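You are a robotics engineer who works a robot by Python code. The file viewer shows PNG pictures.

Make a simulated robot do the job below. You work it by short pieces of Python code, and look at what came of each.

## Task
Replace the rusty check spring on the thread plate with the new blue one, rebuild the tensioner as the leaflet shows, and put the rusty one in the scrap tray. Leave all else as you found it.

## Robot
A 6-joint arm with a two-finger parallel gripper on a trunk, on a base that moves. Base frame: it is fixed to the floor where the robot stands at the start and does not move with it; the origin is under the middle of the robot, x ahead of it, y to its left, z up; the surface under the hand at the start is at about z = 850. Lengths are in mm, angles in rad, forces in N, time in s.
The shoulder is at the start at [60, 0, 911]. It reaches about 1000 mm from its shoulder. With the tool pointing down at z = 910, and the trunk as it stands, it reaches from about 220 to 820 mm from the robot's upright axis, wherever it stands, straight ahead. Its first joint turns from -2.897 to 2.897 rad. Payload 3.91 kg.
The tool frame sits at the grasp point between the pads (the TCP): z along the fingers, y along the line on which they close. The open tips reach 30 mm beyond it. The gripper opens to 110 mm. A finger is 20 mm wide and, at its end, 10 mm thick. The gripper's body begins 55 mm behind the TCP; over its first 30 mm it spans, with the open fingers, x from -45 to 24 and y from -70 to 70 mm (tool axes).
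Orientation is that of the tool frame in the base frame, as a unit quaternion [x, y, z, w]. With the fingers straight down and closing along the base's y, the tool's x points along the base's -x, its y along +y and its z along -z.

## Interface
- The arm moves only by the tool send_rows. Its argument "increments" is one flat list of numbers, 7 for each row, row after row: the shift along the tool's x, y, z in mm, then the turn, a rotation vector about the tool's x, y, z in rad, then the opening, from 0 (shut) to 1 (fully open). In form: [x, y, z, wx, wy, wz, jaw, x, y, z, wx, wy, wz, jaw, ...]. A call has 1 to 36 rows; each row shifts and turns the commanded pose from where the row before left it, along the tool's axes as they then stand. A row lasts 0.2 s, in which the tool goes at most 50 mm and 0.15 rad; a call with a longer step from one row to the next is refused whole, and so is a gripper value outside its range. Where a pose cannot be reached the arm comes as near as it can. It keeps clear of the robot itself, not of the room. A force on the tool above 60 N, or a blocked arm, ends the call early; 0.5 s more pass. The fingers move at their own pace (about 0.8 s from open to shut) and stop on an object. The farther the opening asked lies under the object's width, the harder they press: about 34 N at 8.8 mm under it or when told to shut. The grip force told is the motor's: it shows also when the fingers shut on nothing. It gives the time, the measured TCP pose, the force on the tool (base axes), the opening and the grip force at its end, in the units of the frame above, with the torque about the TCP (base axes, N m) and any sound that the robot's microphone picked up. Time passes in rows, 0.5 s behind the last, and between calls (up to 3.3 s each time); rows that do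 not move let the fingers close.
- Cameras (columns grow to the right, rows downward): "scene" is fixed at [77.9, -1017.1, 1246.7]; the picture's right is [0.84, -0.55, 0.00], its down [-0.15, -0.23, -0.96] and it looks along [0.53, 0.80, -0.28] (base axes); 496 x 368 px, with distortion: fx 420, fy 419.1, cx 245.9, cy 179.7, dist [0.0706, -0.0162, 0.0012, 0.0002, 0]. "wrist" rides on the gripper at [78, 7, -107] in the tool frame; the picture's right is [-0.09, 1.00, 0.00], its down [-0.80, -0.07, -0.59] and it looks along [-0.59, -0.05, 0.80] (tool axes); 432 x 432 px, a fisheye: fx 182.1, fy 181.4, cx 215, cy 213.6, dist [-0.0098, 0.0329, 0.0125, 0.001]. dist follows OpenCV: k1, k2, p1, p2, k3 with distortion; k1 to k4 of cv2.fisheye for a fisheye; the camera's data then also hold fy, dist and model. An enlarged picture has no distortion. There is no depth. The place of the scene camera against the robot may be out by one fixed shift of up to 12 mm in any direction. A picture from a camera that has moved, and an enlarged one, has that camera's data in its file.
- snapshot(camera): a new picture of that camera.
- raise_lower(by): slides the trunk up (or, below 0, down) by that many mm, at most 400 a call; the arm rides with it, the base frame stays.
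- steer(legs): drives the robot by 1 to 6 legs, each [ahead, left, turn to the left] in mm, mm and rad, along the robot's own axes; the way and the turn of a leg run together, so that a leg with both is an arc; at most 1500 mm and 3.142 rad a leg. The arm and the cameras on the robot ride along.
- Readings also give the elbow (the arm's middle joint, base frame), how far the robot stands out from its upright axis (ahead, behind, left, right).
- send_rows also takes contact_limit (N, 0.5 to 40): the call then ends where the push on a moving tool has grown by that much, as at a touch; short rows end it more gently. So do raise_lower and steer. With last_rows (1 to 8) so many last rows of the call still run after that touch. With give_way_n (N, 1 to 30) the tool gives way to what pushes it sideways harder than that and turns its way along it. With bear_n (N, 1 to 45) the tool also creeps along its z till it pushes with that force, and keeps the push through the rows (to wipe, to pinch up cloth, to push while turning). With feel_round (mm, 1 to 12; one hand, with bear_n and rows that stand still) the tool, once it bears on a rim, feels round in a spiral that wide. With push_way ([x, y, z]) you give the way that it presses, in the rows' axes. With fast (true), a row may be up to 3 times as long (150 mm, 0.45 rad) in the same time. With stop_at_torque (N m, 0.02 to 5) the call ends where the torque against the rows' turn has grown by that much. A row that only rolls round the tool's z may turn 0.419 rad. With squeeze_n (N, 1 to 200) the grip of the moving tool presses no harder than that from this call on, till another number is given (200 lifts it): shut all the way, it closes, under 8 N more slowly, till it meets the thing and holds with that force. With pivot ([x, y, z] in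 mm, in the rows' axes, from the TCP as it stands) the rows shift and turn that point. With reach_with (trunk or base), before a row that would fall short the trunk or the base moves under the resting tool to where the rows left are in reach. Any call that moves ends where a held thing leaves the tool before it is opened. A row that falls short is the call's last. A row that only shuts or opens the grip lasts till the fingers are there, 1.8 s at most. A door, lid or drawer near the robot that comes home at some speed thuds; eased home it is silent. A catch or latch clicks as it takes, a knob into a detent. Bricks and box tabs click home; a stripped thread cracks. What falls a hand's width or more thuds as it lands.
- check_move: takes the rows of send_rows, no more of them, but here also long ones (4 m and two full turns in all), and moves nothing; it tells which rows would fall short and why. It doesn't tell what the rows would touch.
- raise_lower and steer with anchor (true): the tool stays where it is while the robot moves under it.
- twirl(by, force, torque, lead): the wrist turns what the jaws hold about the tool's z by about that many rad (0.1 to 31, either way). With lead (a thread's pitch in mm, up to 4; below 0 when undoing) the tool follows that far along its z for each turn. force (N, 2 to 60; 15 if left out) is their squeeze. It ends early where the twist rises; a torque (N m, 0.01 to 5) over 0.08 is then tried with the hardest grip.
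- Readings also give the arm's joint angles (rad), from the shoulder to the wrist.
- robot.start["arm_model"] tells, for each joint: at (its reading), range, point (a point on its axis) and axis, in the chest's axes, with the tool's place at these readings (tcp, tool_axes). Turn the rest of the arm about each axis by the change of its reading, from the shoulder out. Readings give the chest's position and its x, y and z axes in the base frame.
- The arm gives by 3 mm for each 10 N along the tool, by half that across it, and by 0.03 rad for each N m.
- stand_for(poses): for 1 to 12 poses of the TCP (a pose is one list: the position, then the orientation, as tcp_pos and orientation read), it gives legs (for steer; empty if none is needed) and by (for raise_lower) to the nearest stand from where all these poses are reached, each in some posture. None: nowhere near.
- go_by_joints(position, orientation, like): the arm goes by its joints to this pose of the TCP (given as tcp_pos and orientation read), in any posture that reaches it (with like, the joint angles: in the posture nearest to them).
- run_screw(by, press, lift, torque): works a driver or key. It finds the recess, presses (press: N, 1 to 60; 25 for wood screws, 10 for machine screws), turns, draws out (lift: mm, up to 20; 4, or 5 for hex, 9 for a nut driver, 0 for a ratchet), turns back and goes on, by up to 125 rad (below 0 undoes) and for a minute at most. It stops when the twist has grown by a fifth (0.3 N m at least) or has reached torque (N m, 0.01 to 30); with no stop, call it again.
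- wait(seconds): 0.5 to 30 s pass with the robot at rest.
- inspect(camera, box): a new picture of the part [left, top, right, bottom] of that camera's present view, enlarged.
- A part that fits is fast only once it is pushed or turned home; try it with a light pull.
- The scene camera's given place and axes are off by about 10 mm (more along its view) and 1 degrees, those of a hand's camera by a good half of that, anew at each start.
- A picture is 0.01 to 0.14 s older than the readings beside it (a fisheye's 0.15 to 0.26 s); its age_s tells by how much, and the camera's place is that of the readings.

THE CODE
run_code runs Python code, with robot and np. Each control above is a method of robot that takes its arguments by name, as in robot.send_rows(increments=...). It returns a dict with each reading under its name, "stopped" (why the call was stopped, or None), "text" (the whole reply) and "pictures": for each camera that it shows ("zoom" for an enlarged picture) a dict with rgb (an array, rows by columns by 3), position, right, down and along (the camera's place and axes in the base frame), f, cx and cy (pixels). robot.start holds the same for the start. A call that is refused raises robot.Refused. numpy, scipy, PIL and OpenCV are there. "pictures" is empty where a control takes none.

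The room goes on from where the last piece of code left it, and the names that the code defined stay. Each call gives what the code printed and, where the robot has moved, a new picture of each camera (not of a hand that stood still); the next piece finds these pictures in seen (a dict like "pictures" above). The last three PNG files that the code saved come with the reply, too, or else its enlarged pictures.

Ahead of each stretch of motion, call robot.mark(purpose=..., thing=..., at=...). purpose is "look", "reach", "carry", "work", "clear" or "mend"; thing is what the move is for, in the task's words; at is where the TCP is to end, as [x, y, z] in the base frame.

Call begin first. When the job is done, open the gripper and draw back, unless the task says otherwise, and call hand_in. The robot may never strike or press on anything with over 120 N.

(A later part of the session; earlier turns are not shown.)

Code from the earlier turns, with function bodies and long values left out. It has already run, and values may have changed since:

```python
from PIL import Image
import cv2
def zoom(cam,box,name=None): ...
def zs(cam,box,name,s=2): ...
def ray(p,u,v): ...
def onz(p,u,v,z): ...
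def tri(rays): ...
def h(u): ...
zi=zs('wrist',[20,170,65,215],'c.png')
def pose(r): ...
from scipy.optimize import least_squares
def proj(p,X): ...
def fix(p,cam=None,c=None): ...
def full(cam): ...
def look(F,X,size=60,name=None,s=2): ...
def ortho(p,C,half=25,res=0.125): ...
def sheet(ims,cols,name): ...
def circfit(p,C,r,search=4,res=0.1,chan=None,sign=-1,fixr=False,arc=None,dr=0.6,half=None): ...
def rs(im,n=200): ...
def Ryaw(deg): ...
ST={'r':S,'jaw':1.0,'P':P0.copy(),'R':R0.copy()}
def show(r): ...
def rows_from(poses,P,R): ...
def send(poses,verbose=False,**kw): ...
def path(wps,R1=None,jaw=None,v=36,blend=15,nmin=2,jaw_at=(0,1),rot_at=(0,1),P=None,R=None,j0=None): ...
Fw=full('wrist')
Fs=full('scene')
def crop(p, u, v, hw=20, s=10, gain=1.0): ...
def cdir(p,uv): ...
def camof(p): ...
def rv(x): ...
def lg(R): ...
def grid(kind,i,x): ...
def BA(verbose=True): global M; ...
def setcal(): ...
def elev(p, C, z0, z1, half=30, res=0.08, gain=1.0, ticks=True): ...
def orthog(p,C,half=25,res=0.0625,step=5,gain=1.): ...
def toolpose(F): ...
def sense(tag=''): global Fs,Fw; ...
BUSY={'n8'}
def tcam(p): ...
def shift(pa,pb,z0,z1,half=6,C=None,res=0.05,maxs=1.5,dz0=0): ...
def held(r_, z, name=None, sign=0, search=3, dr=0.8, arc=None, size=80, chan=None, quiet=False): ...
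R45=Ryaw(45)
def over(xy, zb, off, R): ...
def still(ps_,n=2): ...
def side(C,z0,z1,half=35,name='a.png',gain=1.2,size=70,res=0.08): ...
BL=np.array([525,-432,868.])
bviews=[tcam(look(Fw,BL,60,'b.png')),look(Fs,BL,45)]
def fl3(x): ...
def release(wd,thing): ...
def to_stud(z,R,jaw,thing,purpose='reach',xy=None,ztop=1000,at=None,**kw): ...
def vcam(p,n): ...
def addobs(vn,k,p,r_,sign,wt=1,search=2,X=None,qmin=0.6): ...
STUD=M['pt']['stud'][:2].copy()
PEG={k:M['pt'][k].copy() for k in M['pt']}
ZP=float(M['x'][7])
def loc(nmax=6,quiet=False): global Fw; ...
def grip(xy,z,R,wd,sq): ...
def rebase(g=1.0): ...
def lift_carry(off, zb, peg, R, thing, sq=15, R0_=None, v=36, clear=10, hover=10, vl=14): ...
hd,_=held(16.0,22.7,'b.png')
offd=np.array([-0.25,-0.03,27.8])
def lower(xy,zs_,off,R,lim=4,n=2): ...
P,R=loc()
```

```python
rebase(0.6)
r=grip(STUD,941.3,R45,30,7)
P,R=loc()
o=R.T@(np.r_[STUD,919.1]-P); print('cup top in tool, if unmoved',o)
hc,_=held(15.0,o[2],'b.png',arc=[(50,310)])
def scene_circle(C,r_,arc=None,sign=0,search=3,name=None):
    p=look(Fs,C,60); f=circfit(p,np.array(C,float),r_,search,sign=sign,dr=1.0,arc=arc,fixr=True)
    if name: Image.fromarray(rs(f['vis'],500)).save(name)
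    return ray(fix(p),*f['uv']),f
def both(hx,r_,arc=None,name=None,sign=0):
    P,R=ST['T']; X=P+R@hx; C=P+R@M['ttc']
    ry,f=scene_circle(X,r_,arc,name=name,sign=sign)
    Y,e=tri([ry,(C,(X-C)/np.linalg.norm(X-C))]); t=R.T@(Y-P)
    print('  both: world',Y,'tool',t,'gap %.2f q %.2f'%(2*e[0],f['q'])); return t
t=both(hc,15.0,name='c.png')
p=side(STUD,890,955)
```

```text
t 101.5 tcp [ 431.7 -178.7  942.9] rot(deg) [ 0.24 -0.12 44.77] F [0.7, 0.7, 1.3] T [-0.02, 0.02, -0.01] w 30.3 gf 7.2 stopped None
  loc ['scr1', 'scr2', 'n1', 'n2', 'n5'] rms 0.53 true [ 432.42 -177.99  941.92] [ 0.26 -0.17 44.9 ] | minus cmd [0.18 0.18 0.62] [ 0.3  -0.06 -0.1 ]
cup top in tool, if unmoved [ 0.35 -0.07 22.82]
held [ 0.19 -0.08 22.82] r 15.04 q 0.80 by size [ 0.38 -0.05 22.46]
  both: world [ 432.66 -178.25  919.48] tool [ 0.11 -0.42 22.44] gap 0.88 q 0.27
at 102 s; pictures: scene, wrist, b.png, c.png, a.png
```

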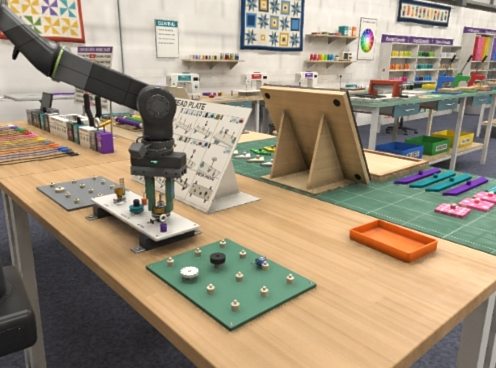

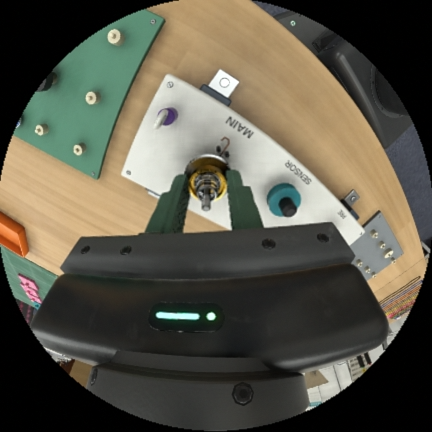

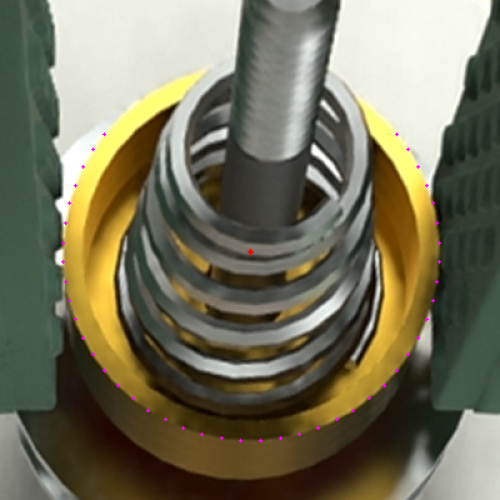

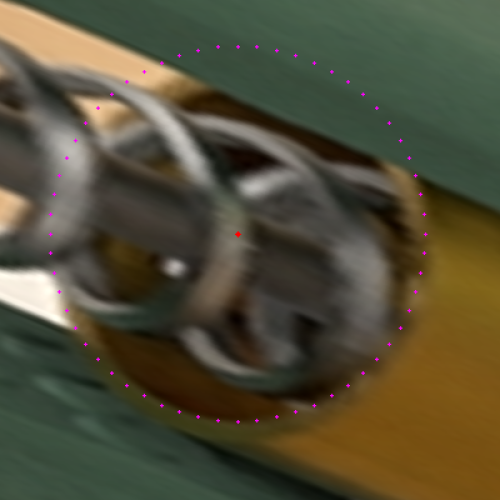

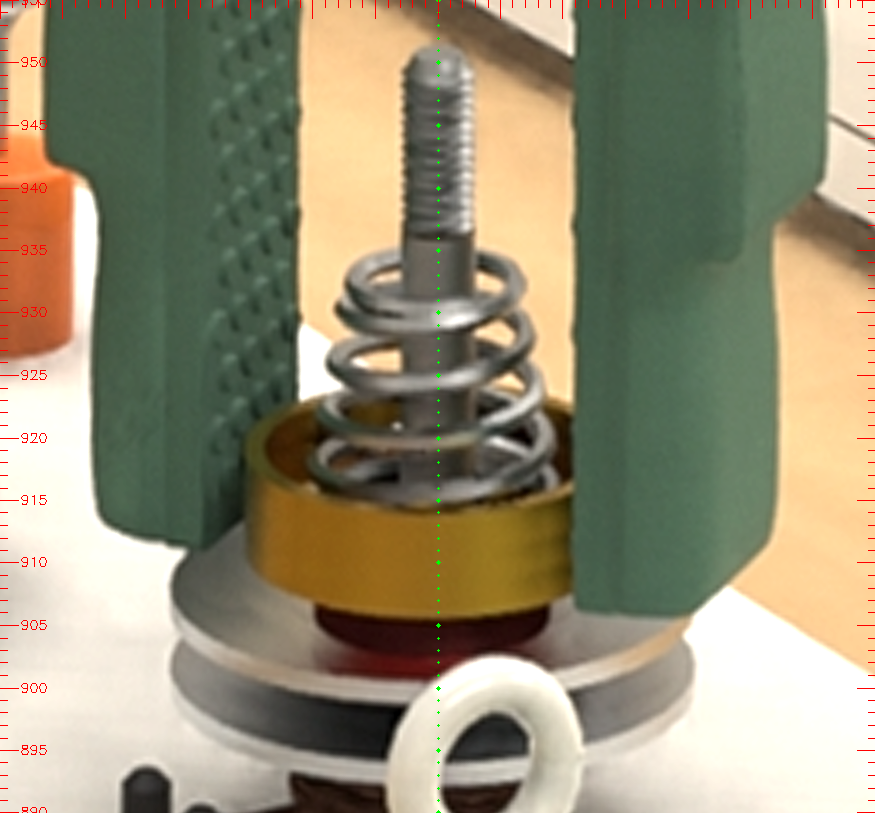

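```python
rebase(0.6)
offc=np.array([0.2,-0.08,30.9])
r=lift_carry(offc,911,'n0',R45,'brass cup with the cone spring to a free peg',R0_=R45,vl=10,v=28)
BUSY.add('n0')
P,R=loc(); hc,_=held(15.0,22.8,'b.png',arc=[(50,310)])
print('bottom',P+R@np.r_[hc[:2],30.9]-PEG['n0'])
p=side(PEG['n0'],855,910)
```

```text
t 105.4 tcp [ 384.  -332.   907.7] rot(deg) [ 0.    0.24 44.77] F [0.0, 0.2, 0.0] T [0.0, 0.02, 0.02] w 30.2 gf 12.9 stopped None
  loc ['n6', 'n7', 'n10', 'n11'] rms 0.87 true [ 383.59 -332.28  907.77] [ 0.    0.26 44.87] | minus cmd [ 0.38 -0.58 -0.65] [-0.09  0.23 -0.13]
held [ 0.17 -0.08 22.8 ] r 15.07 q 0.85 by size [ 0.46 -0.03 22.25]
bottom [ 0.27 -0.61  9.35]
at 105 s; pictures: scene, wrist, b.png, a.png
```

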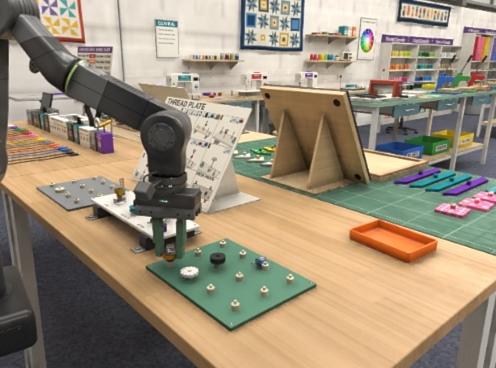

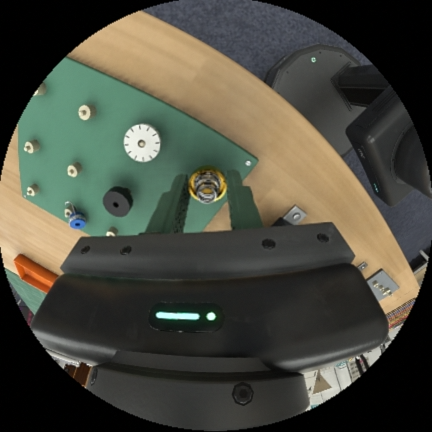

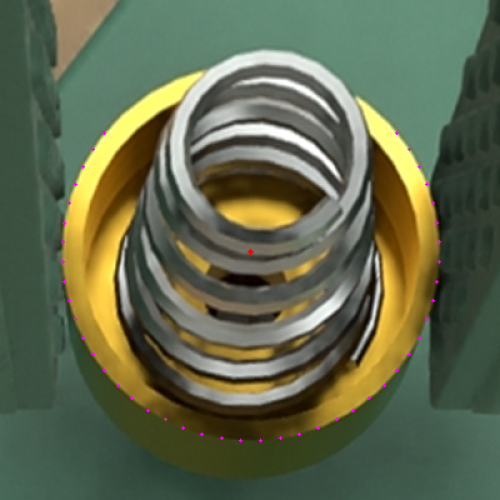

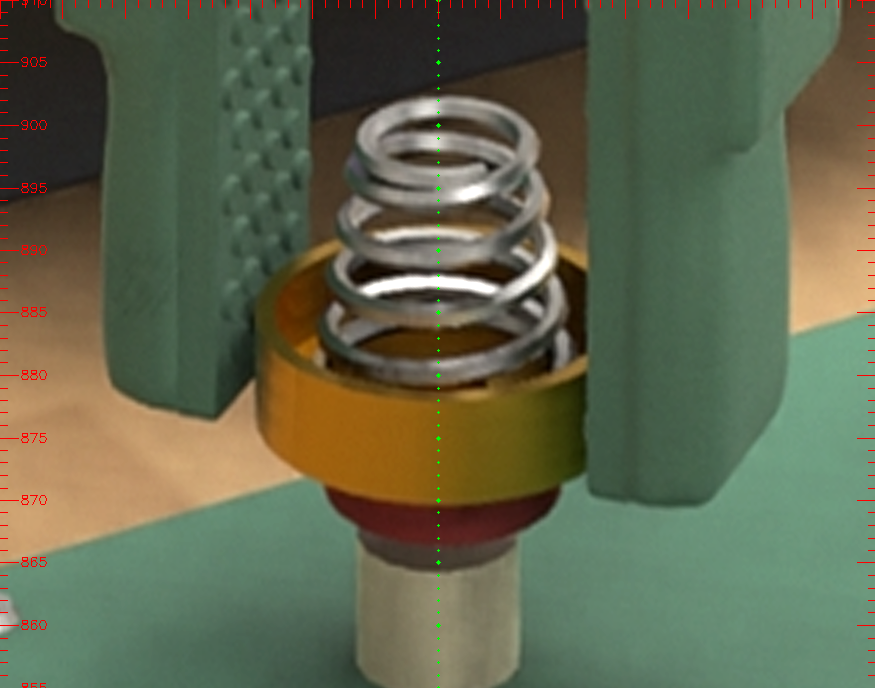

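```python
p=side(STUD,880,955,name='b.png')
p=side(PEG['n0'],858,885,half=20,res=0.04,gain=1.8,size=40)
bviews.append(tcam(look(Fw,BL,44)))
print(r['text'])
```

```text
time_s: 105.4
tcp_pos: [384.0, -332.0, 907.7]
orientation: [-0.381, 0.925, 0.0, -0.002]
contact_force: [0.0, 0.2, 0.0]
mean force: [0.05, -0.32, -0.5]
torque: [0.0, 0.02, 0.02]
grip_width: 30.2
grasp_force: 12.9
joint angles: [0.654, 0.483, 0.0, 1.538, -0.005, 1.121, -1.435]
elbow: [183.2, -96.0, 1314.2]
joints allow a turn about the tool's z of: [4.363, -1.571]
trunk travel left (down, up): [-326.0, 214.0]
robot x, y, heading: [1.2, 3.3, -0.001]
stands out: [480.0, 280.0, 280.0, 406.0]
chest position: [0.6, -0.9, 911.0]
chest axes: [[1.0, 0.0, -0.0006], [0.0, 1.0, 0.001], [0.0006, -0.001, 1.0]]
at 105 s; pictures: b.png, a.png
```

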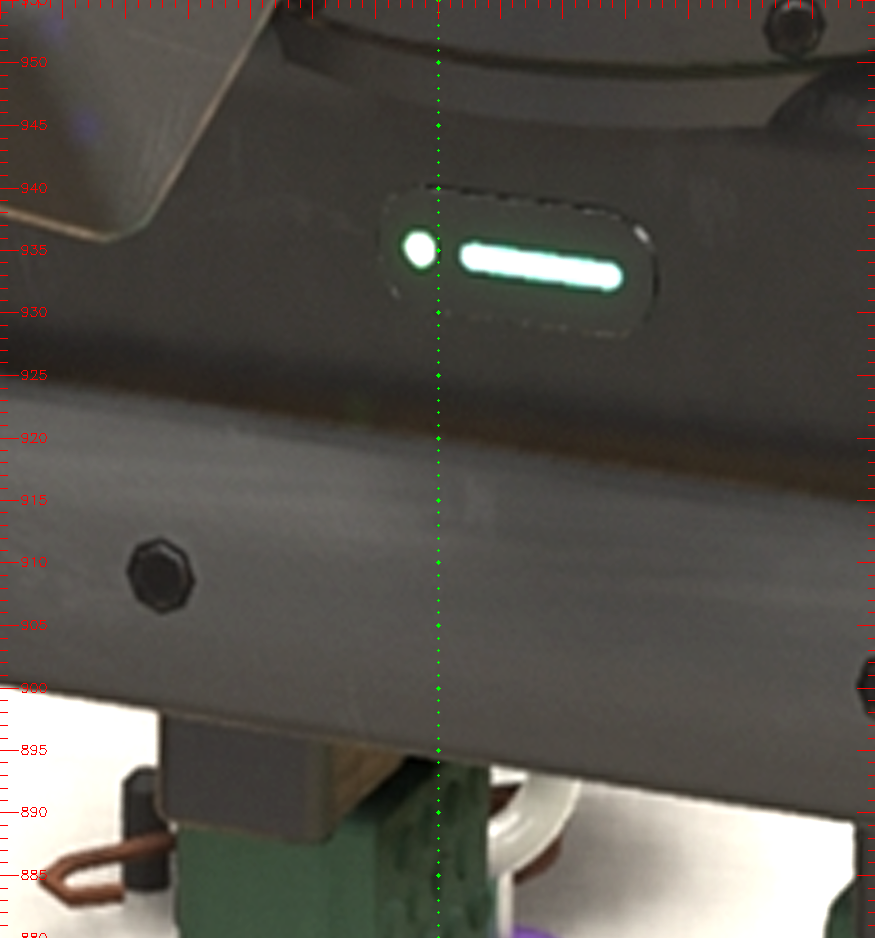

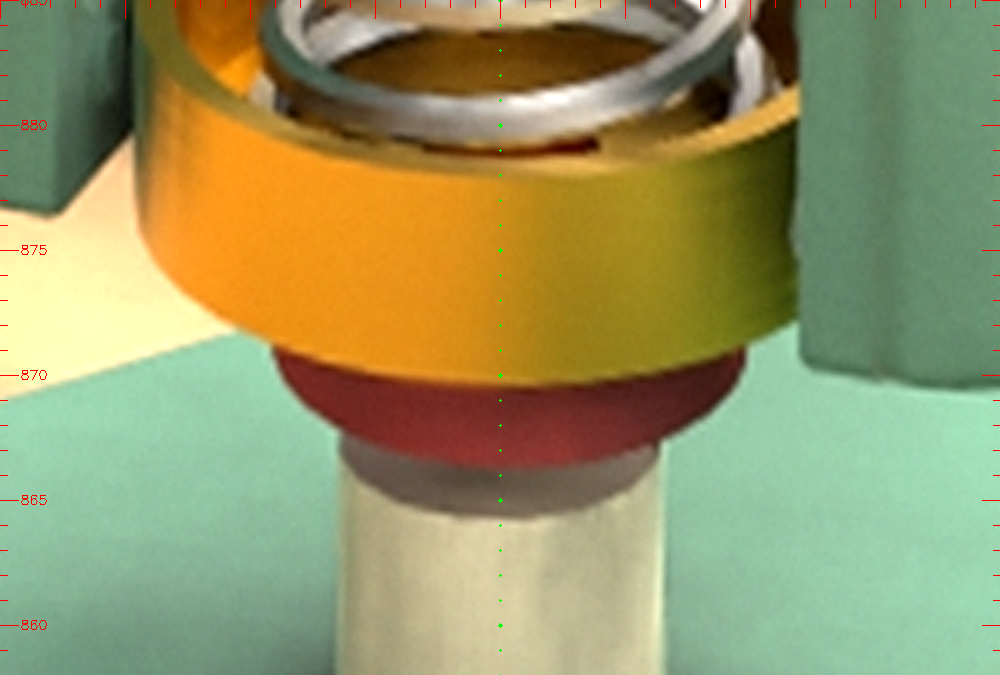

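```python
rebase(0.8)
robot.mark(purpose='work',thing='slide the cup off the clinging felt washer',at=fl3(over(PEG['n0']+[5,0.6,0],ZP+8,offc,R45)))
e=np.array([np.cos(0.127),np.sin(0.127),0])
ps_=[(over(PEG['n0']+e*a,ZP+z,offc,R45),R45,0) for a,z in [(0,8.2),(0.3,7.5),(1.2,7.5),(2.2,7.5),(3.2,7.6),(4.2,8),(5,9)]]
r=send(still(ps_),contact_limit=4,verbose=True)
P,R=loc()
print('bottom',P+R@offc-PEG['n0'])
p=side(PEG['n0'],858,900,half=28,res=0.06,gain=1.6,size=55)
```

```text
time_s: 107.4
tcp_pos: [388.4, -331.1, 906.9]
orientation: [-0.385, 0.923, 0.004, 0.002]
contact_force: [-1.1, -0.1, -0.1]
mean force: [-0.2, 0.12, -0.7]
torque: [-0.01, 0.0, 0.03]
grip_width: 30.2
grasp_force: 12.8
joint angles: [0.649, 0.489, 0.0, 1.527, 0.005, 1.127, -1.443]
elbow: [184.4, -96.2, 1312.0]
joints allow a turn about the tool's z of: [4.363, -1.571]
trunk travel left (down, up): [-326.0, 214.0]
robot x, y, heading: [1.2, 3.3, -0.001]
stands out: [484.0, 280.0, 280.0, 406.0]
chest position: [0.6, -0.9, 911.0]
chest axes: [[1.0, 0.0, -0.0006], [0.0, 1.0, 0.001], [0.0006, -0.001, 1.0]]
t 107.4 tcp [ 388.4 -331.1  906.9] rot(deg) [ 0.47 -0.24 45.28] F [-1.1, -0.1, -0.1] T [-0.01, 0.0, 0.03] w 30.2 gf 12.8 stopped None
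  loc ['n6', 'n7', 'n5', 'n11'] rms 0.27 true [ 388.6  -330.7   907.51] [ 0.32 -0.18 45.36] | minus cmd [0.43 0.36 0.08] [ 0.36 -0.05  0.36]
bottom [5.42 1.19 9.08]
at 107 s; pictures: scene, wrist, a.png
```

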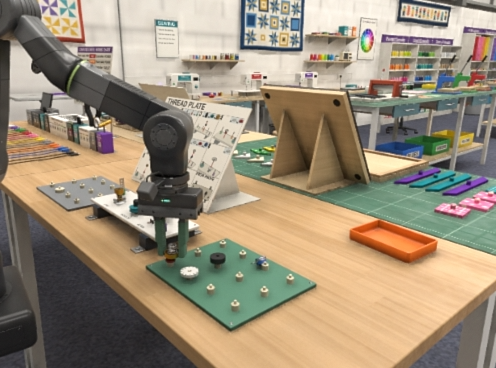

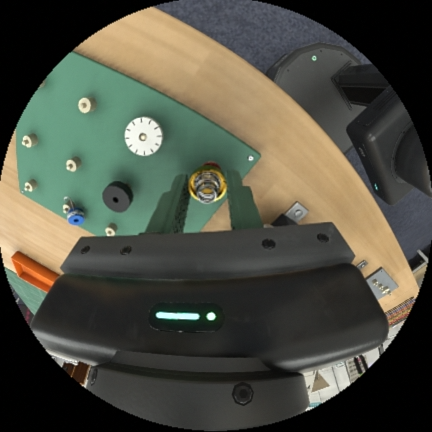

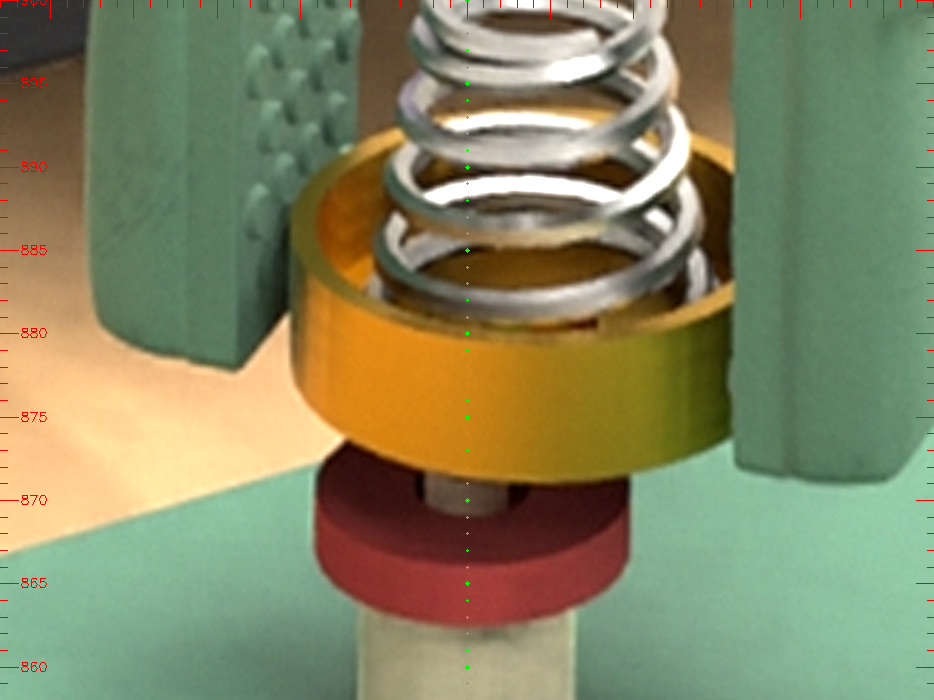

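```python
hc,_=held(15.0,22.8,arc=[(50,310)])
rebase(0.5)
offc=np.array([0.2,-0.08,33.2])
robot.mark(purpose='carry',thing='brass cup with the cone spring to a free peg',at=fl3(over(PEG['n1'],ZP,offc,R45)))
T=over(PEG['n1'],ZP+9,offc,R45)
r=send(still(path([ST['P']+[3,0,12],T+[0,0,9],T],R45,v=20,blend=10)))
BUSY.add('n1')
P,R=loc(); hc,_=held(15.0,22.8,'b.png',arc=[(50,310)])
print('bottom',P+R@np.r_[hc[:2],33.2]-PEG['n1'])
p=side(PEG['n1'],855,910)
bviews.append(tcam(look(Fw,BL,44,'c.png')))
```

```text
held [ 0.18 -0.07 22.8 ] r 15.06 q 0.79 by size [ 0.45 -0.03 22.29]
t 109.4 tcp [ 447.1 -324.8  909.7] rot(deg) [-0.24  0.12 44.82] F [0.0, 0.2, 0.6] T [0.03, 0.03, 0.0] w 30.2 gf 13.1 stopped None
  loc ['scr1', 'n7', 'n5', 'n11'] rms 1.19 true [ 447.19 -323.98  909.9 ] [ 0.1  -0.11 45.34] | minus cmd [ 0.37 -0.35  0.18] [ 0.13 -0.07  0.34]
held [ 0.19 -0.09 22.8 ] r 15.05 q 0.83 by size [ 0.44 -0.05 22.34]
bottom [ 0.42 -0.28  9.18]
at 109 s; pictures: scene, wrist, b.png, a.png, c.png
```

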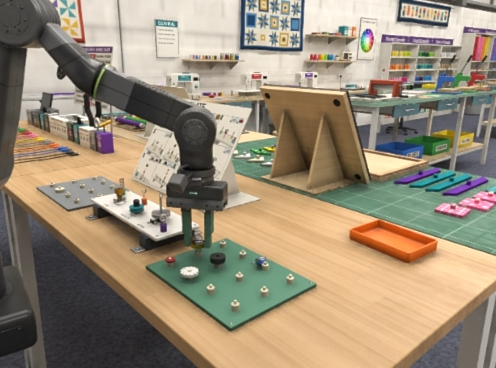

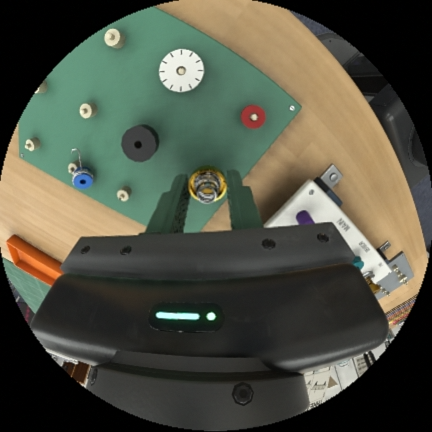

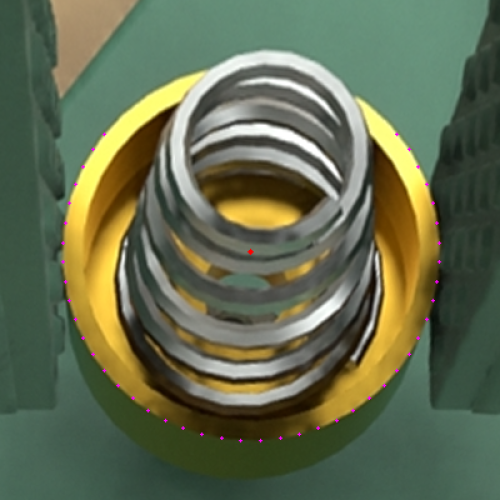

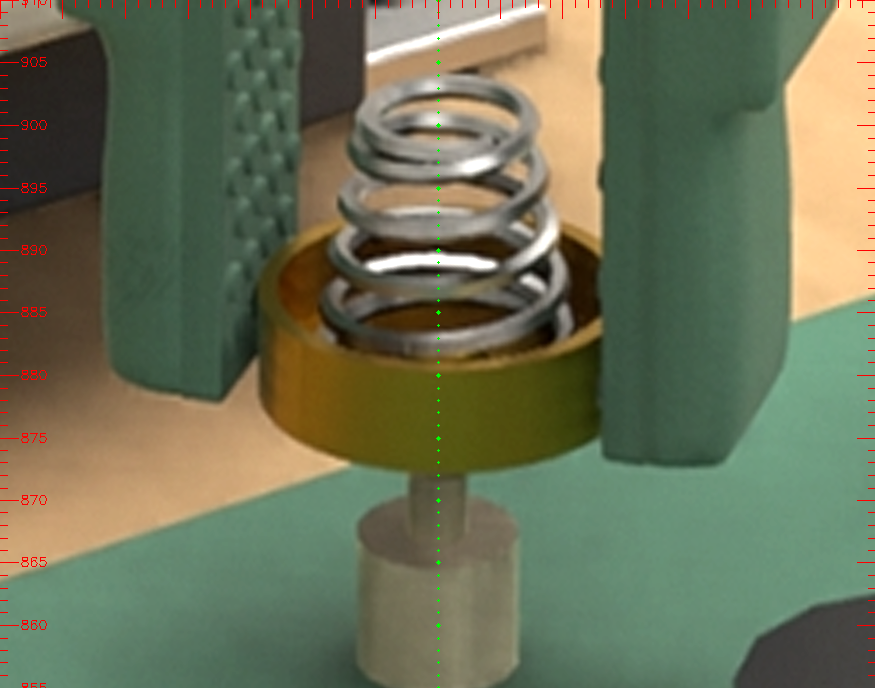

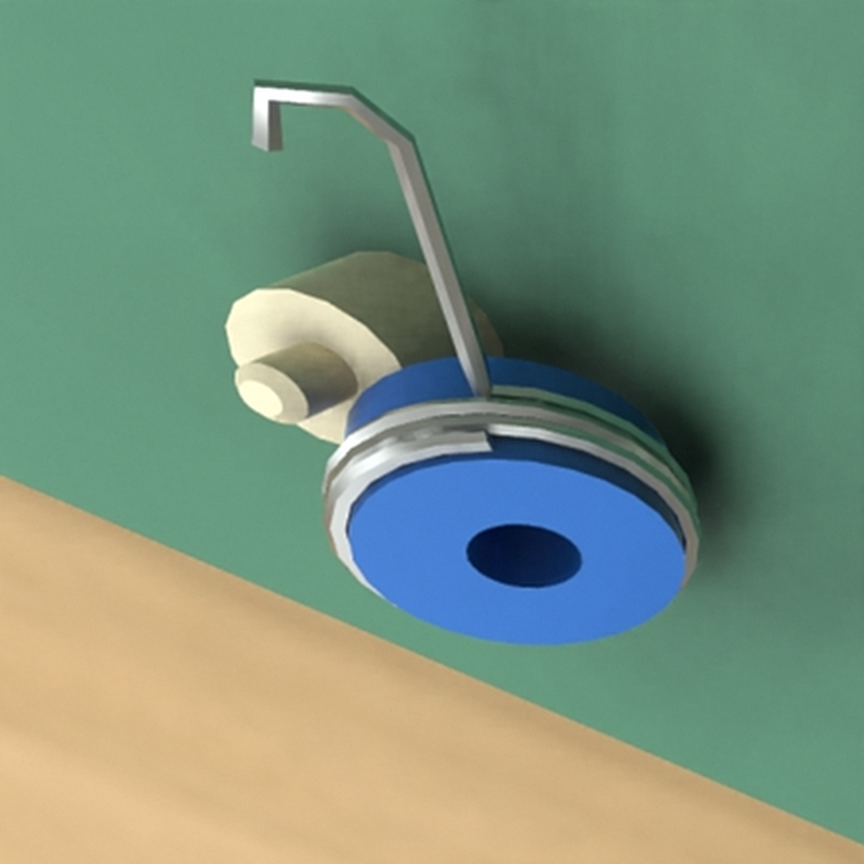

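```python
rebase(0.7)
r=lower(PEG['n1'],ZP+np.array([8,5.5,3,1,0,-0.8,-1.6,-2.4,-3.0]),offc,R45,lim=2.5)
P,R=loc()
print('bottom',P+R@offc-PEG['n1'], r.get('mean force'))
p=side(PEG['n1'],855,910)
p=side(STUD,880,955,name='b.png')
```

```text
time_s: 111.6
tcp_pos: [445.4, -323.7, 899.3]
orientation: [-0.381, 0.924, -0.001, -0.001]
contact_force: [-0.6, 0.2, -0.5]
torque: [-0.02, 0.05, 0.0]
grip_width: 30.2
grasp_force: 12.6
joint angles: [0.565, 0.572, 0.0, 1.424, -0.003, 1.145, -1.346]
elbow: [220.0, -105.2, 1296.8]
joints allow a turn about the tool's z of: [4.363, -1.571]
trunk travel left (down, up): [-326.0, 214.0]
robot x, y, heading: [1.2, 3.3, -0.001]
stands out: [536.0, 280.0, 280.0, 397.0]
chest position: [0.8, -0.9, 911.0]
chest axes: [[1.0, 0.0, -0.0009], [0.0, 1.0, 0.001], [0.0009, -0.001, 1.0]]
stopped in row 8: the force on the tool changed by as much as was asked; the commanded pose now lies on the row's line, as far along as the tool got
t 111.6 tcp [ 445.4 -323.7  899.3] rot(deg) [-0.12  0.12 44.82] F [-0.6, 0.2, -0.5] T [-0.02, 0.05, 0.0] w 30.2 gf 12.6 stopped stopped in row 8: the force on the tool changed by as much as was asked; the commanded pose now lies on the row's line, as far along as the tool got
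  loc ['scr1', 'n7', 'n5'] rms 0.45 true [ 446.48 -323.87  900.4 ] [ 0.03  0.23 44.84] | minus cmd [ 1.08 -0.17  1.1 ] [0.09 0.16 0.03]
bottom [-0.47 -0.28 -0.33] None
at 112 s; pictures: scene, wrist, a.png, b.png
```

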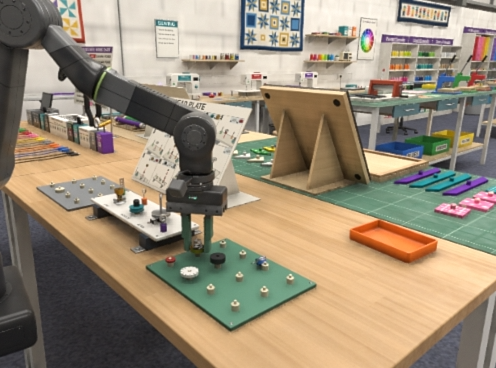

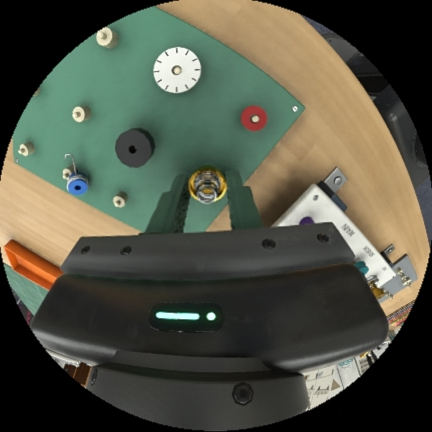

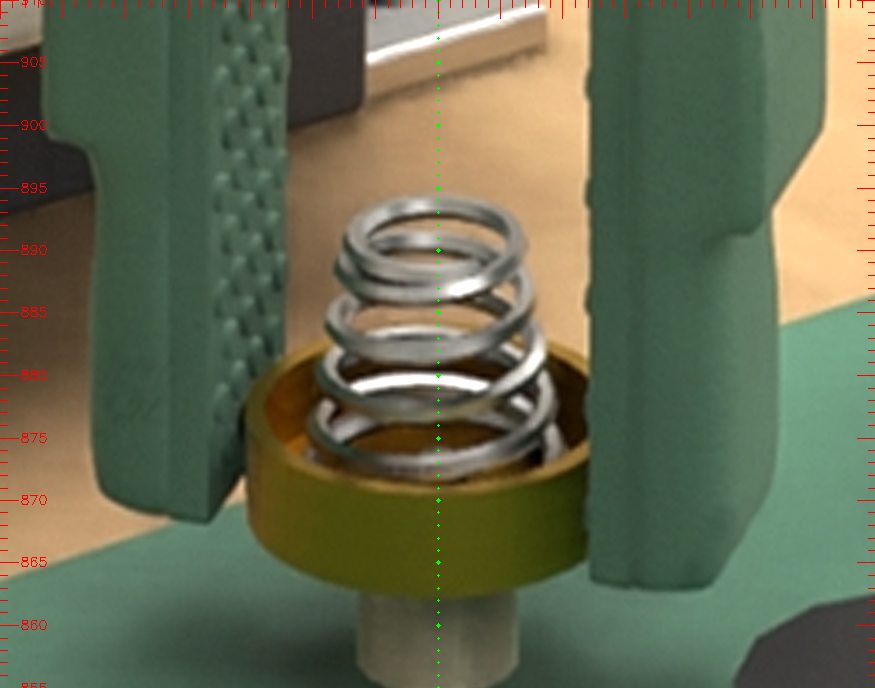

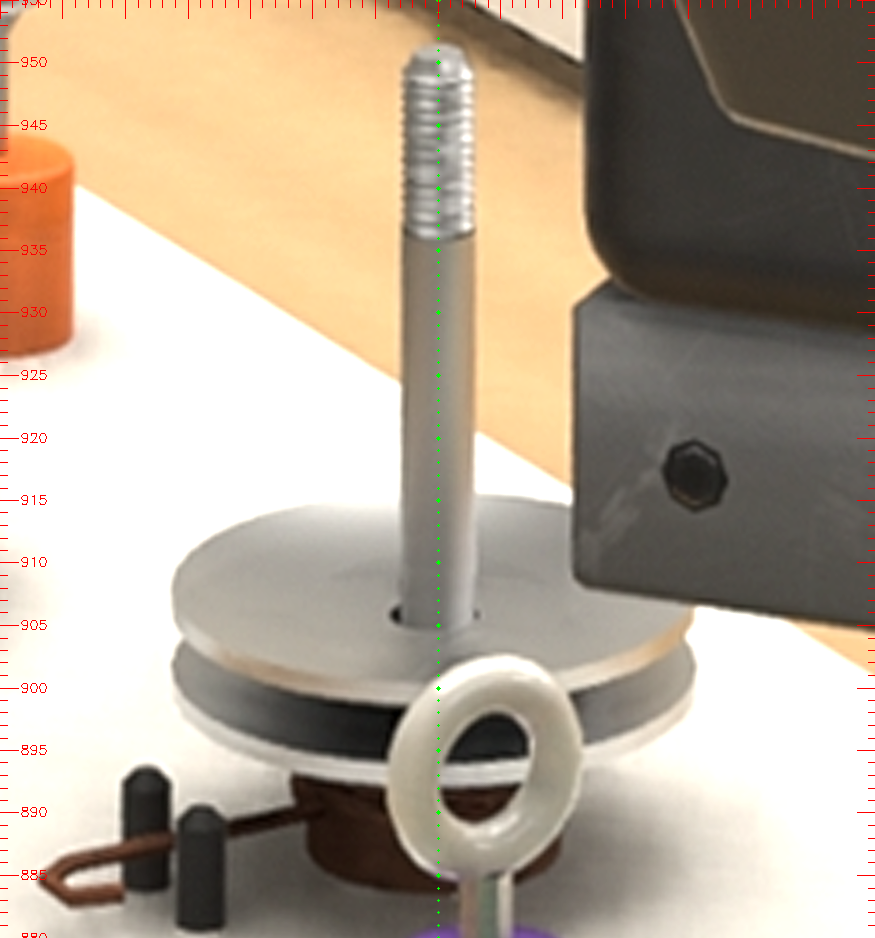

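```python
rebase(1.0)
va,vb,vc=fix(bviews[0]),fix(bviews[3]),fix(vcam(zi,'w0'))
pts={'hole':[(500,537),(524,556),(446,472)],'b1':[(502,203),(402,144),(284,372)],'b2':[(478,170),(350,98),(258,368)],'b3':[(414,172),(262,92),(241,377)],'end':[(398,216),(267,148),(261,391)]}
BP={}
for k,l in pts.items():
    BP[k],e=tri([ray(v,h(a),h(b)) for v,(a,b) in zip((va,vb,vc),l)]); print(k,BP[k],np.round(e,2))
def bluetop(v,seed):
    im=cv2.GaussianBlur(v['rgb'],(3,3),0.7).astype(float); c=im[seed[1],seed[0]]
    m=(np.linalg.norm(im-c,axis=-1)<38).astype(np.uint8)
    n,l=cv2.connectedComponents(cv2.morphologyEx(m,cv2.MORPH_OPEN,np.ones((3,3),np.uint8))); m=(l==l[seed[1],seed[0]]).astype(np.uint8)
    cs,hi=cv2.findContours(m,cv2.RETR_CCOMP,cv2.CHAIN_APPROX_NONE); cs=sorted(cs,key=len,reverse=True)
    return cs[0][:,0].astype(float),cs[1][:,0].astype(float)
dat=[(v,)+bluetop(v,s) for v,s in [(va,(290,262)),(vb,(310,280)),(vc,(243,240))]]
def res(x,dat=dat):
    n=np.array([x[3],x[4],1.]);n/=np.linalg.norm(n);e=[]
    for v,co,ci in dat:
        for c,r_ in ((co,x[5]),(ci,x[6])):
            d=((c[:,:1]-v['cx'])/v['f'])*v['right']+((c[:,1:]-v['cy'])/v['f'])*v['down']+v['along']
            X=v['position']+d*(((x[:3]-v['position'])@n)/(d@n))[:,None]
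            e.append(np.linalg.norm(X-x[:3],axis=1)-r_)
    return np.concatenate(e)
s=least_squares(res,[*BP['hole'],0,0.6,10,3.5],loss='cauchy',f_scale=0.15)
BC=s.x[:3]; BN=np.array([s.x[3],s.x[4],1]);BN/=np.linalg.norm(BN)
print(BC,BN,'tilt',np.degrees(np.arccos(BN[2])),'az',np.degrees(np.arctan2(BN[1],BN[0])),s.x[5:],np.median(abs(s.fun)))
a=BP['b1']-BC; BA_=a-(a@BN)*BN; BA_/=np.linalg.norm(BA_); BB=np.cross(BN,BA_)
print('arm',BA_,'side',BB)
for k in BP: print(k,np.array([BA_,BB,BN])@(BP[k]-BC))
for z in (0,6): print('peg',np.array([BA_,BB,BN])@(PEG['n8']+[0,0,z]-BC))
print(PEG['n8'],PEG['n5'],PEG['n2'])
```

```text
hole [ 527.67 -423.87  873.77] [0.14 0.15 0.11]
b1 [ 497.18 -437.35  875.46] [0.18 0.24 0.11]
b2 [ 494.87 -439.8   877.22] [0.22 0.25 0.2 ]
b3 [ 496.32 -442.98  879.55] [0.15 0.27 0.16]
end [ 500.51 -442.36  879.18] [0.17 0.21 0.26]
[ 527.27 -423.81  874.13] [0.02 0.58 0.81] tilt 35.541187391128226 az 87.91816600301641 [10.04  3.72] 0.07315618107370092
arm [-0.93 -0.29  0.23] side [ 0.37 -0.76  0.53]
hole [-0.44 -0.   -0.32]
b1 [32.18  0.   -7.42]
b2 [35.43  1.95 -7.46]
b3 [35.53  6.16 -7.38]
end [31.37  7.02 -7.23]
peg [  4.71  10.78 -16.52]
peg [  6.08  13.98 -11.64]
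[ 526.49 -442.97  867.52] [ 518.42 -379.36  867.52] [ 510.34 -315.75  867.52]
at 112 s; pictures: none, as the robot has not moved
```

```python
X=onz(fix(tcam(Fw)),294,110,ZP-10); p=tcam(look(Fw,X,44)); f=circfit(p,X,2.77,3,sign=-1,chan=[.33]*3,dr=0.6); print(f['X'],f['r'],f['q']); Image.fromarray(rs(f['vis'],300)).save('c.png')
e1=np.array([np.cos(M['x'][5]),np.sin(M['x'][5]),0]); e2=np.array([-e1[1],e1[0],0]); print((f['X']-PEG['n0'])@e1,(f['X']-PEG['n0'])@e2)
ms0=f
release(42,'brass cup')
r=to_stud(934.2,R45,52,'upper tension disc')
P,R=loc(); print('tips',P+R@[0,0,30]-np.r_[STUD,0])
p=side(STUD,880,945)
p=look(Fw,[*STUD,906],80,'b.png')
f=circfit(tcam(p),np.r_[STUD,908],21,2,sign=0,dr=0.6); print(f['X'],f['r'],f['q'])
```

```text
[ 351.79 -311.16  857.52] 2.087747411816296 1.0
-28.479668565189897 24.521564206418432
t 112.3 tcp [ 445.9 -323.2  899.5] rot(deg) [-0.12  0.12 44.82] F [-0.1, 0.4, -0.2] T [-0.01, 0.01, 0.0] w 42.0 gf 0.1 stopped None
t 115.2 tcp [ 431.2 -176.5  932.9] rot(deg) [-0.47  0.   44.82] F [-0.8, -0.9, 0.5] T [0.02, 0.03, 0.0] w 51.9 gf 0.1 stopped None
  loc ['scr1', 'scr2', 'n2', 'n5'] rms 0.32 true [ 431.42 -176.57  933.8 ] [-0.39 -0.05 44.83] | minus cmd [-0.83  1.6  -0.4 ] [-0.33 -0.19 -0.17]
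tips [ -0.73   1.43 903.8 ]
[ 432.   -178.12  908.  ] 21.102861983569706 0.6333333333333333
at 115 s; pictures: scene, wrist, c.png, a.png, b.png
```

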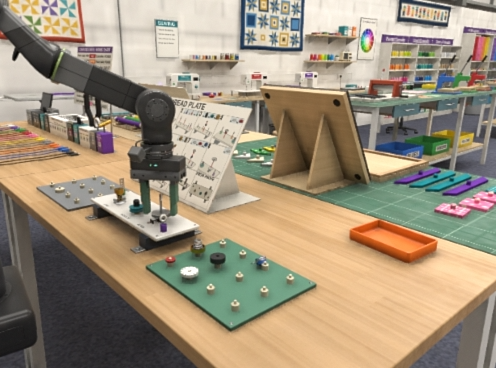

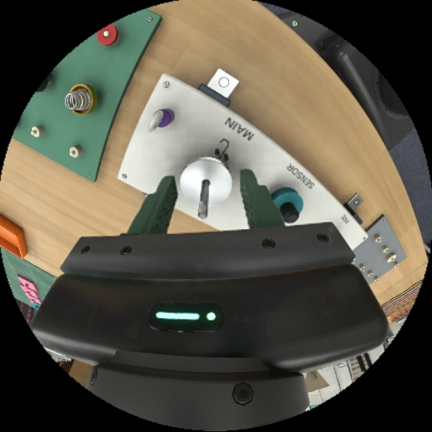

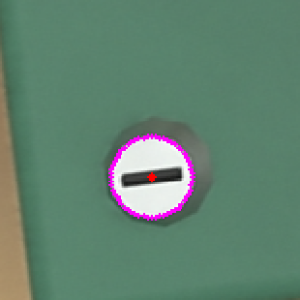

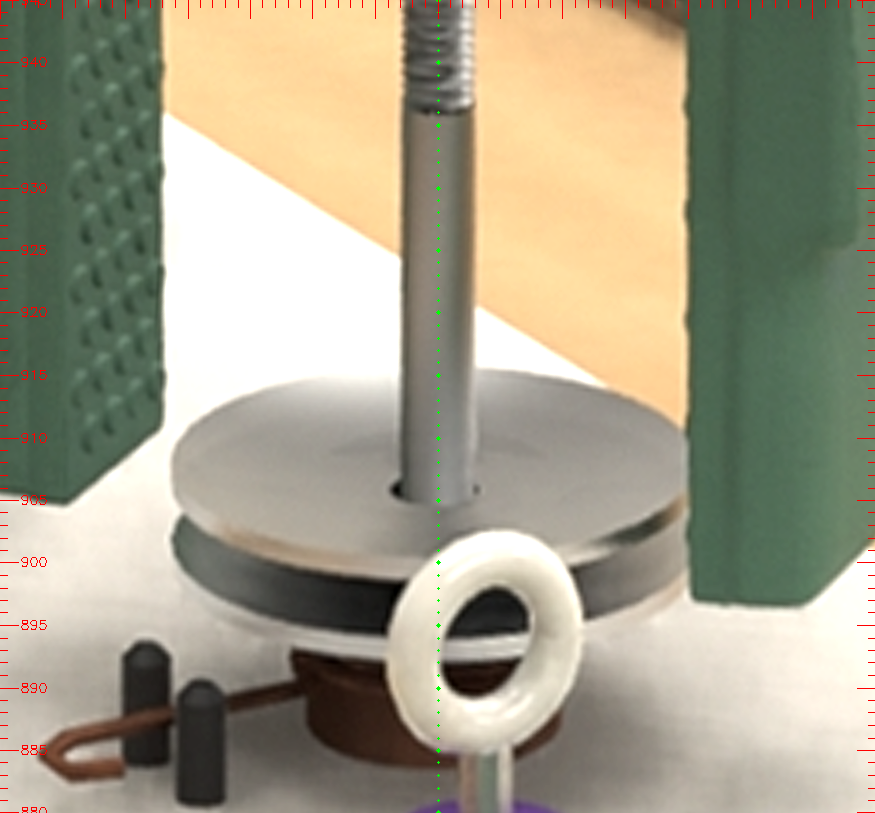

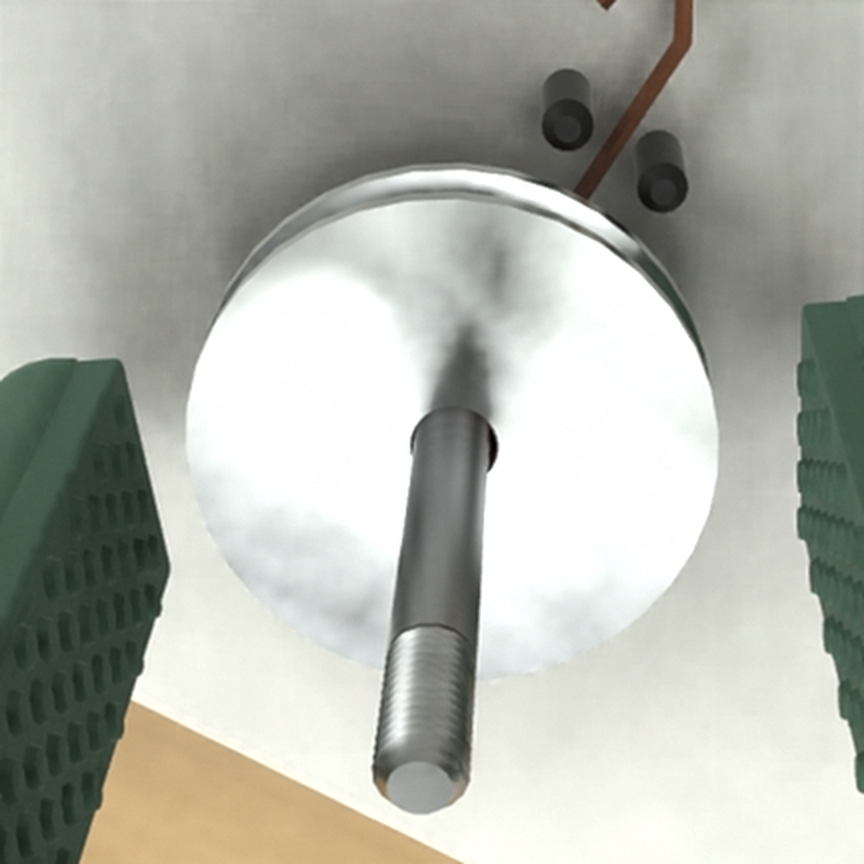

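```python
rebase(0.75)
r=grip(STUD,933.4,R45,42,7)
P,R=loc()
o=R.T@(np.r_[STUD,908]-P); print('rim top in tool, if unmoved',o)
hu,_=held(21.05,o[2],'b.png',size=90)
p=side(STUD,880,945)
```

```text
t 116.5 tcp [ 432.6 -178.4  933.6] rot(deg) [-0.12 -0.24 45.18] F [0.5, 0.1, 0.5] T [0.01, 0.03, 0.01] w 41.2 gf 4.4 stopped None
  loc ['scr1', 'scr2', 'n2', 'n5'] rms 0.25 true [ 431.97 -178.17  933.21] [-0.07 -0.23 45.29] | minus cmd [-0.27 -0.   -0.19] [ 0.02 -0.23  0.29]
rim top in tool, if unmoved [-0.11 -0.12 25.21]
held [-0.28 -0.08 25.21] r 21.13 q 0.57 by size [-0.03 -0.04 24.73]
at 117 s; pictures: scene, wrist, b.png, a.png
```

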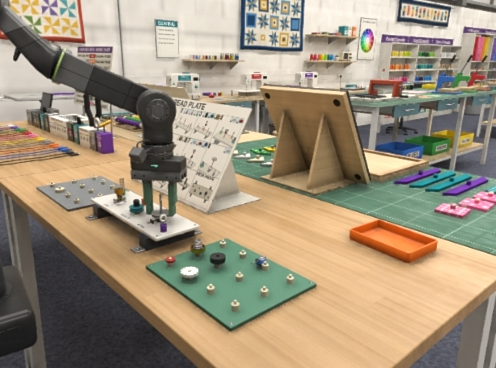

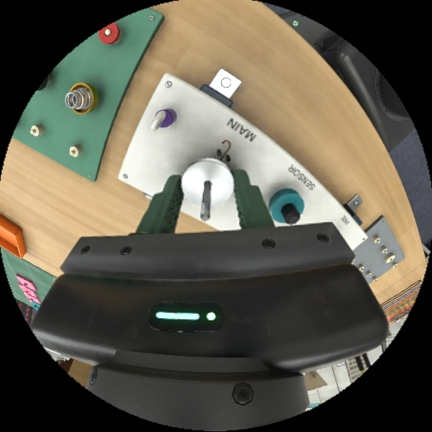

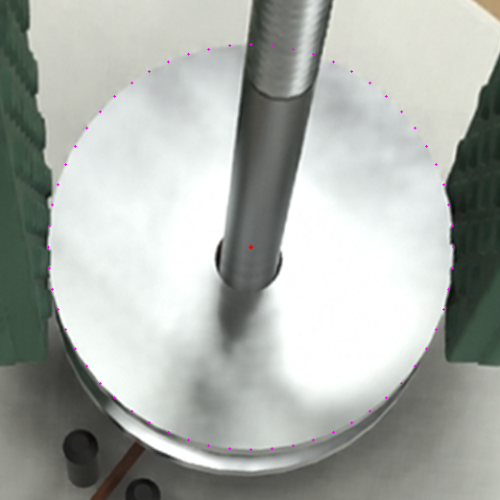

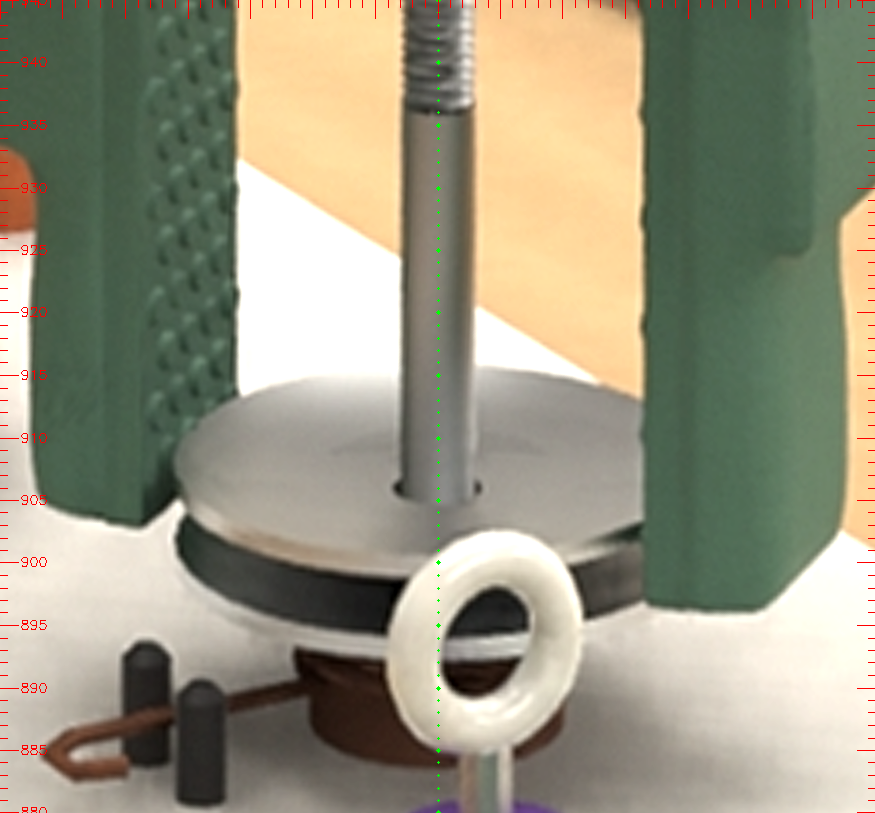

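```python
rebase(0.6)
offu=np.array([-0.2,-0.08,29.3])
robot.mark(purpose='carry',thing='upper tension disc to a free peg',at=fl3(over(PEG['n2'],ZP,offu,R45)))
def slide(zs_,off,R,n=1,**kw): return send(still([(over(STUD,z,off,R),R,0) for z in zs_],n),**kw)
r=slide([904,906,913,923,932,936],offu,R45,0,squeeze_n=15)
p=side(STUD,880,960)
```

```text
t 118.3 tcp [ 432.7 -178.4  964.6] rot(deg) [ 0.   -0.24 44.67] F [0.1, -0.4, -0.3] T [0.02, 0.0, 0.0] w 41.1 gf 13.5 stopped None
at 118 s; pictures: scene, wrist, a.png
```

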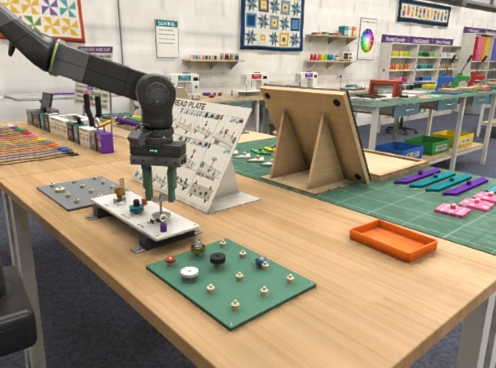

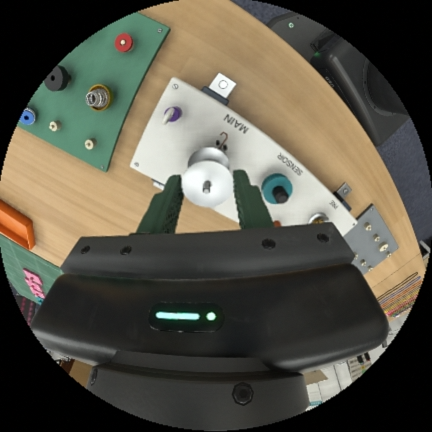

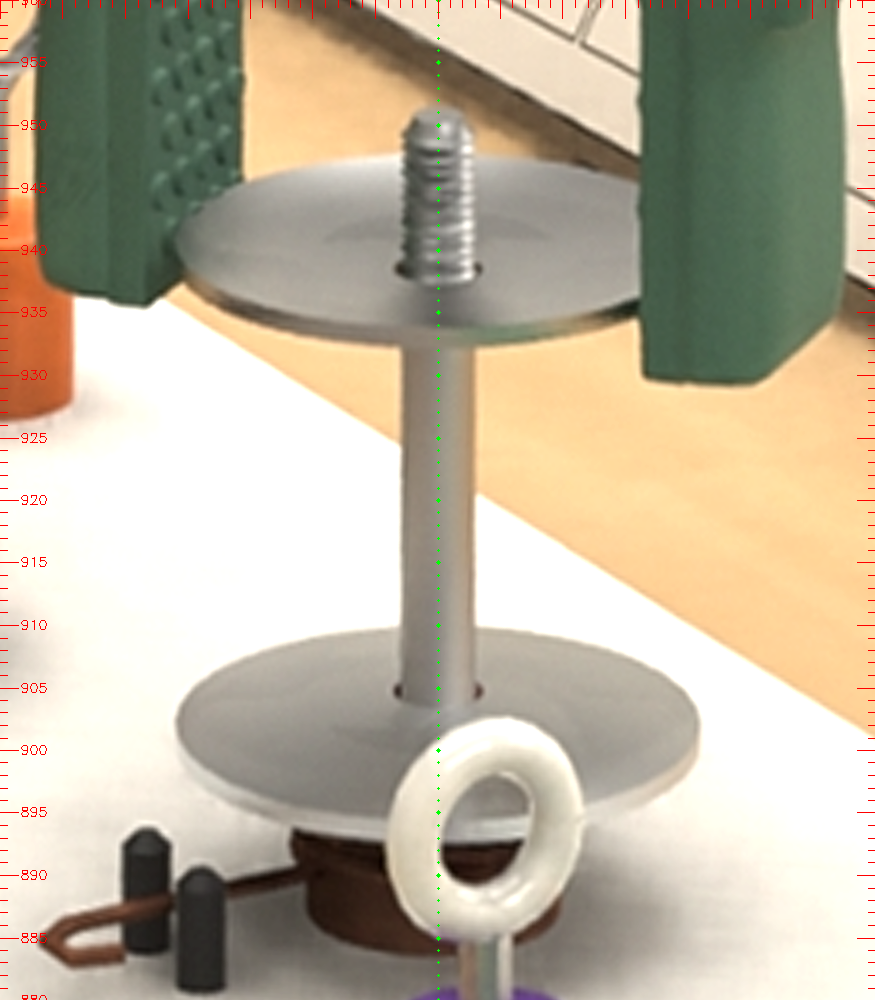

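```python
offu=np.array([-0.2,-0.08,28.6])
r=lift_carry(offu,938,'n2',R45,'upper tension disc to a free peg',R0_=R45,vl=11)
BUSY.add('n2')
P,R=loc(); hu,_=held(21.05,25.2,'b.png',size=90)
print('bottom',P+R@np.r_[hu[:2],28.6]-PEG['n2'])
p=side(PEG['n2'],855,900)
bviews.append(tcam(look(Fw,BC,60,'c.png')))
```

```text
t 121.2 tcp [ 509.7 -316.   904.9] rot(deg) [ 0.   -0.24 44.67] F [1.0, -0.3, -0.5] T [-0.03, -0.01, -0.01] w 41.1 gf 13.4 stopped None
  loc ['n5', 'scr1'] rms 0.11 true [ 510.2  -317.08  904.83] [ 0.09 -0.2  44.71] | minus cmd [ 0.06 -1.25 -1.29] [ 0.15 -0.15 -0.29]
Traceback (most recent call last):
  File "code48", line 5, in <module>
    P,R=loc(); hu,_=held(21.05,25.2,'b.png',size=90)
        ~~~^^
  File "code34", line 34, in loc
    assert len(ob)>=3 and rms<3,'poor fix'
           ^^^^^^^^^^^^^^^^^^^^
AssertionError: poor fix
at 121 s; pictures: scene, wrist, 337_zoom.png, 338_zoom.png
```

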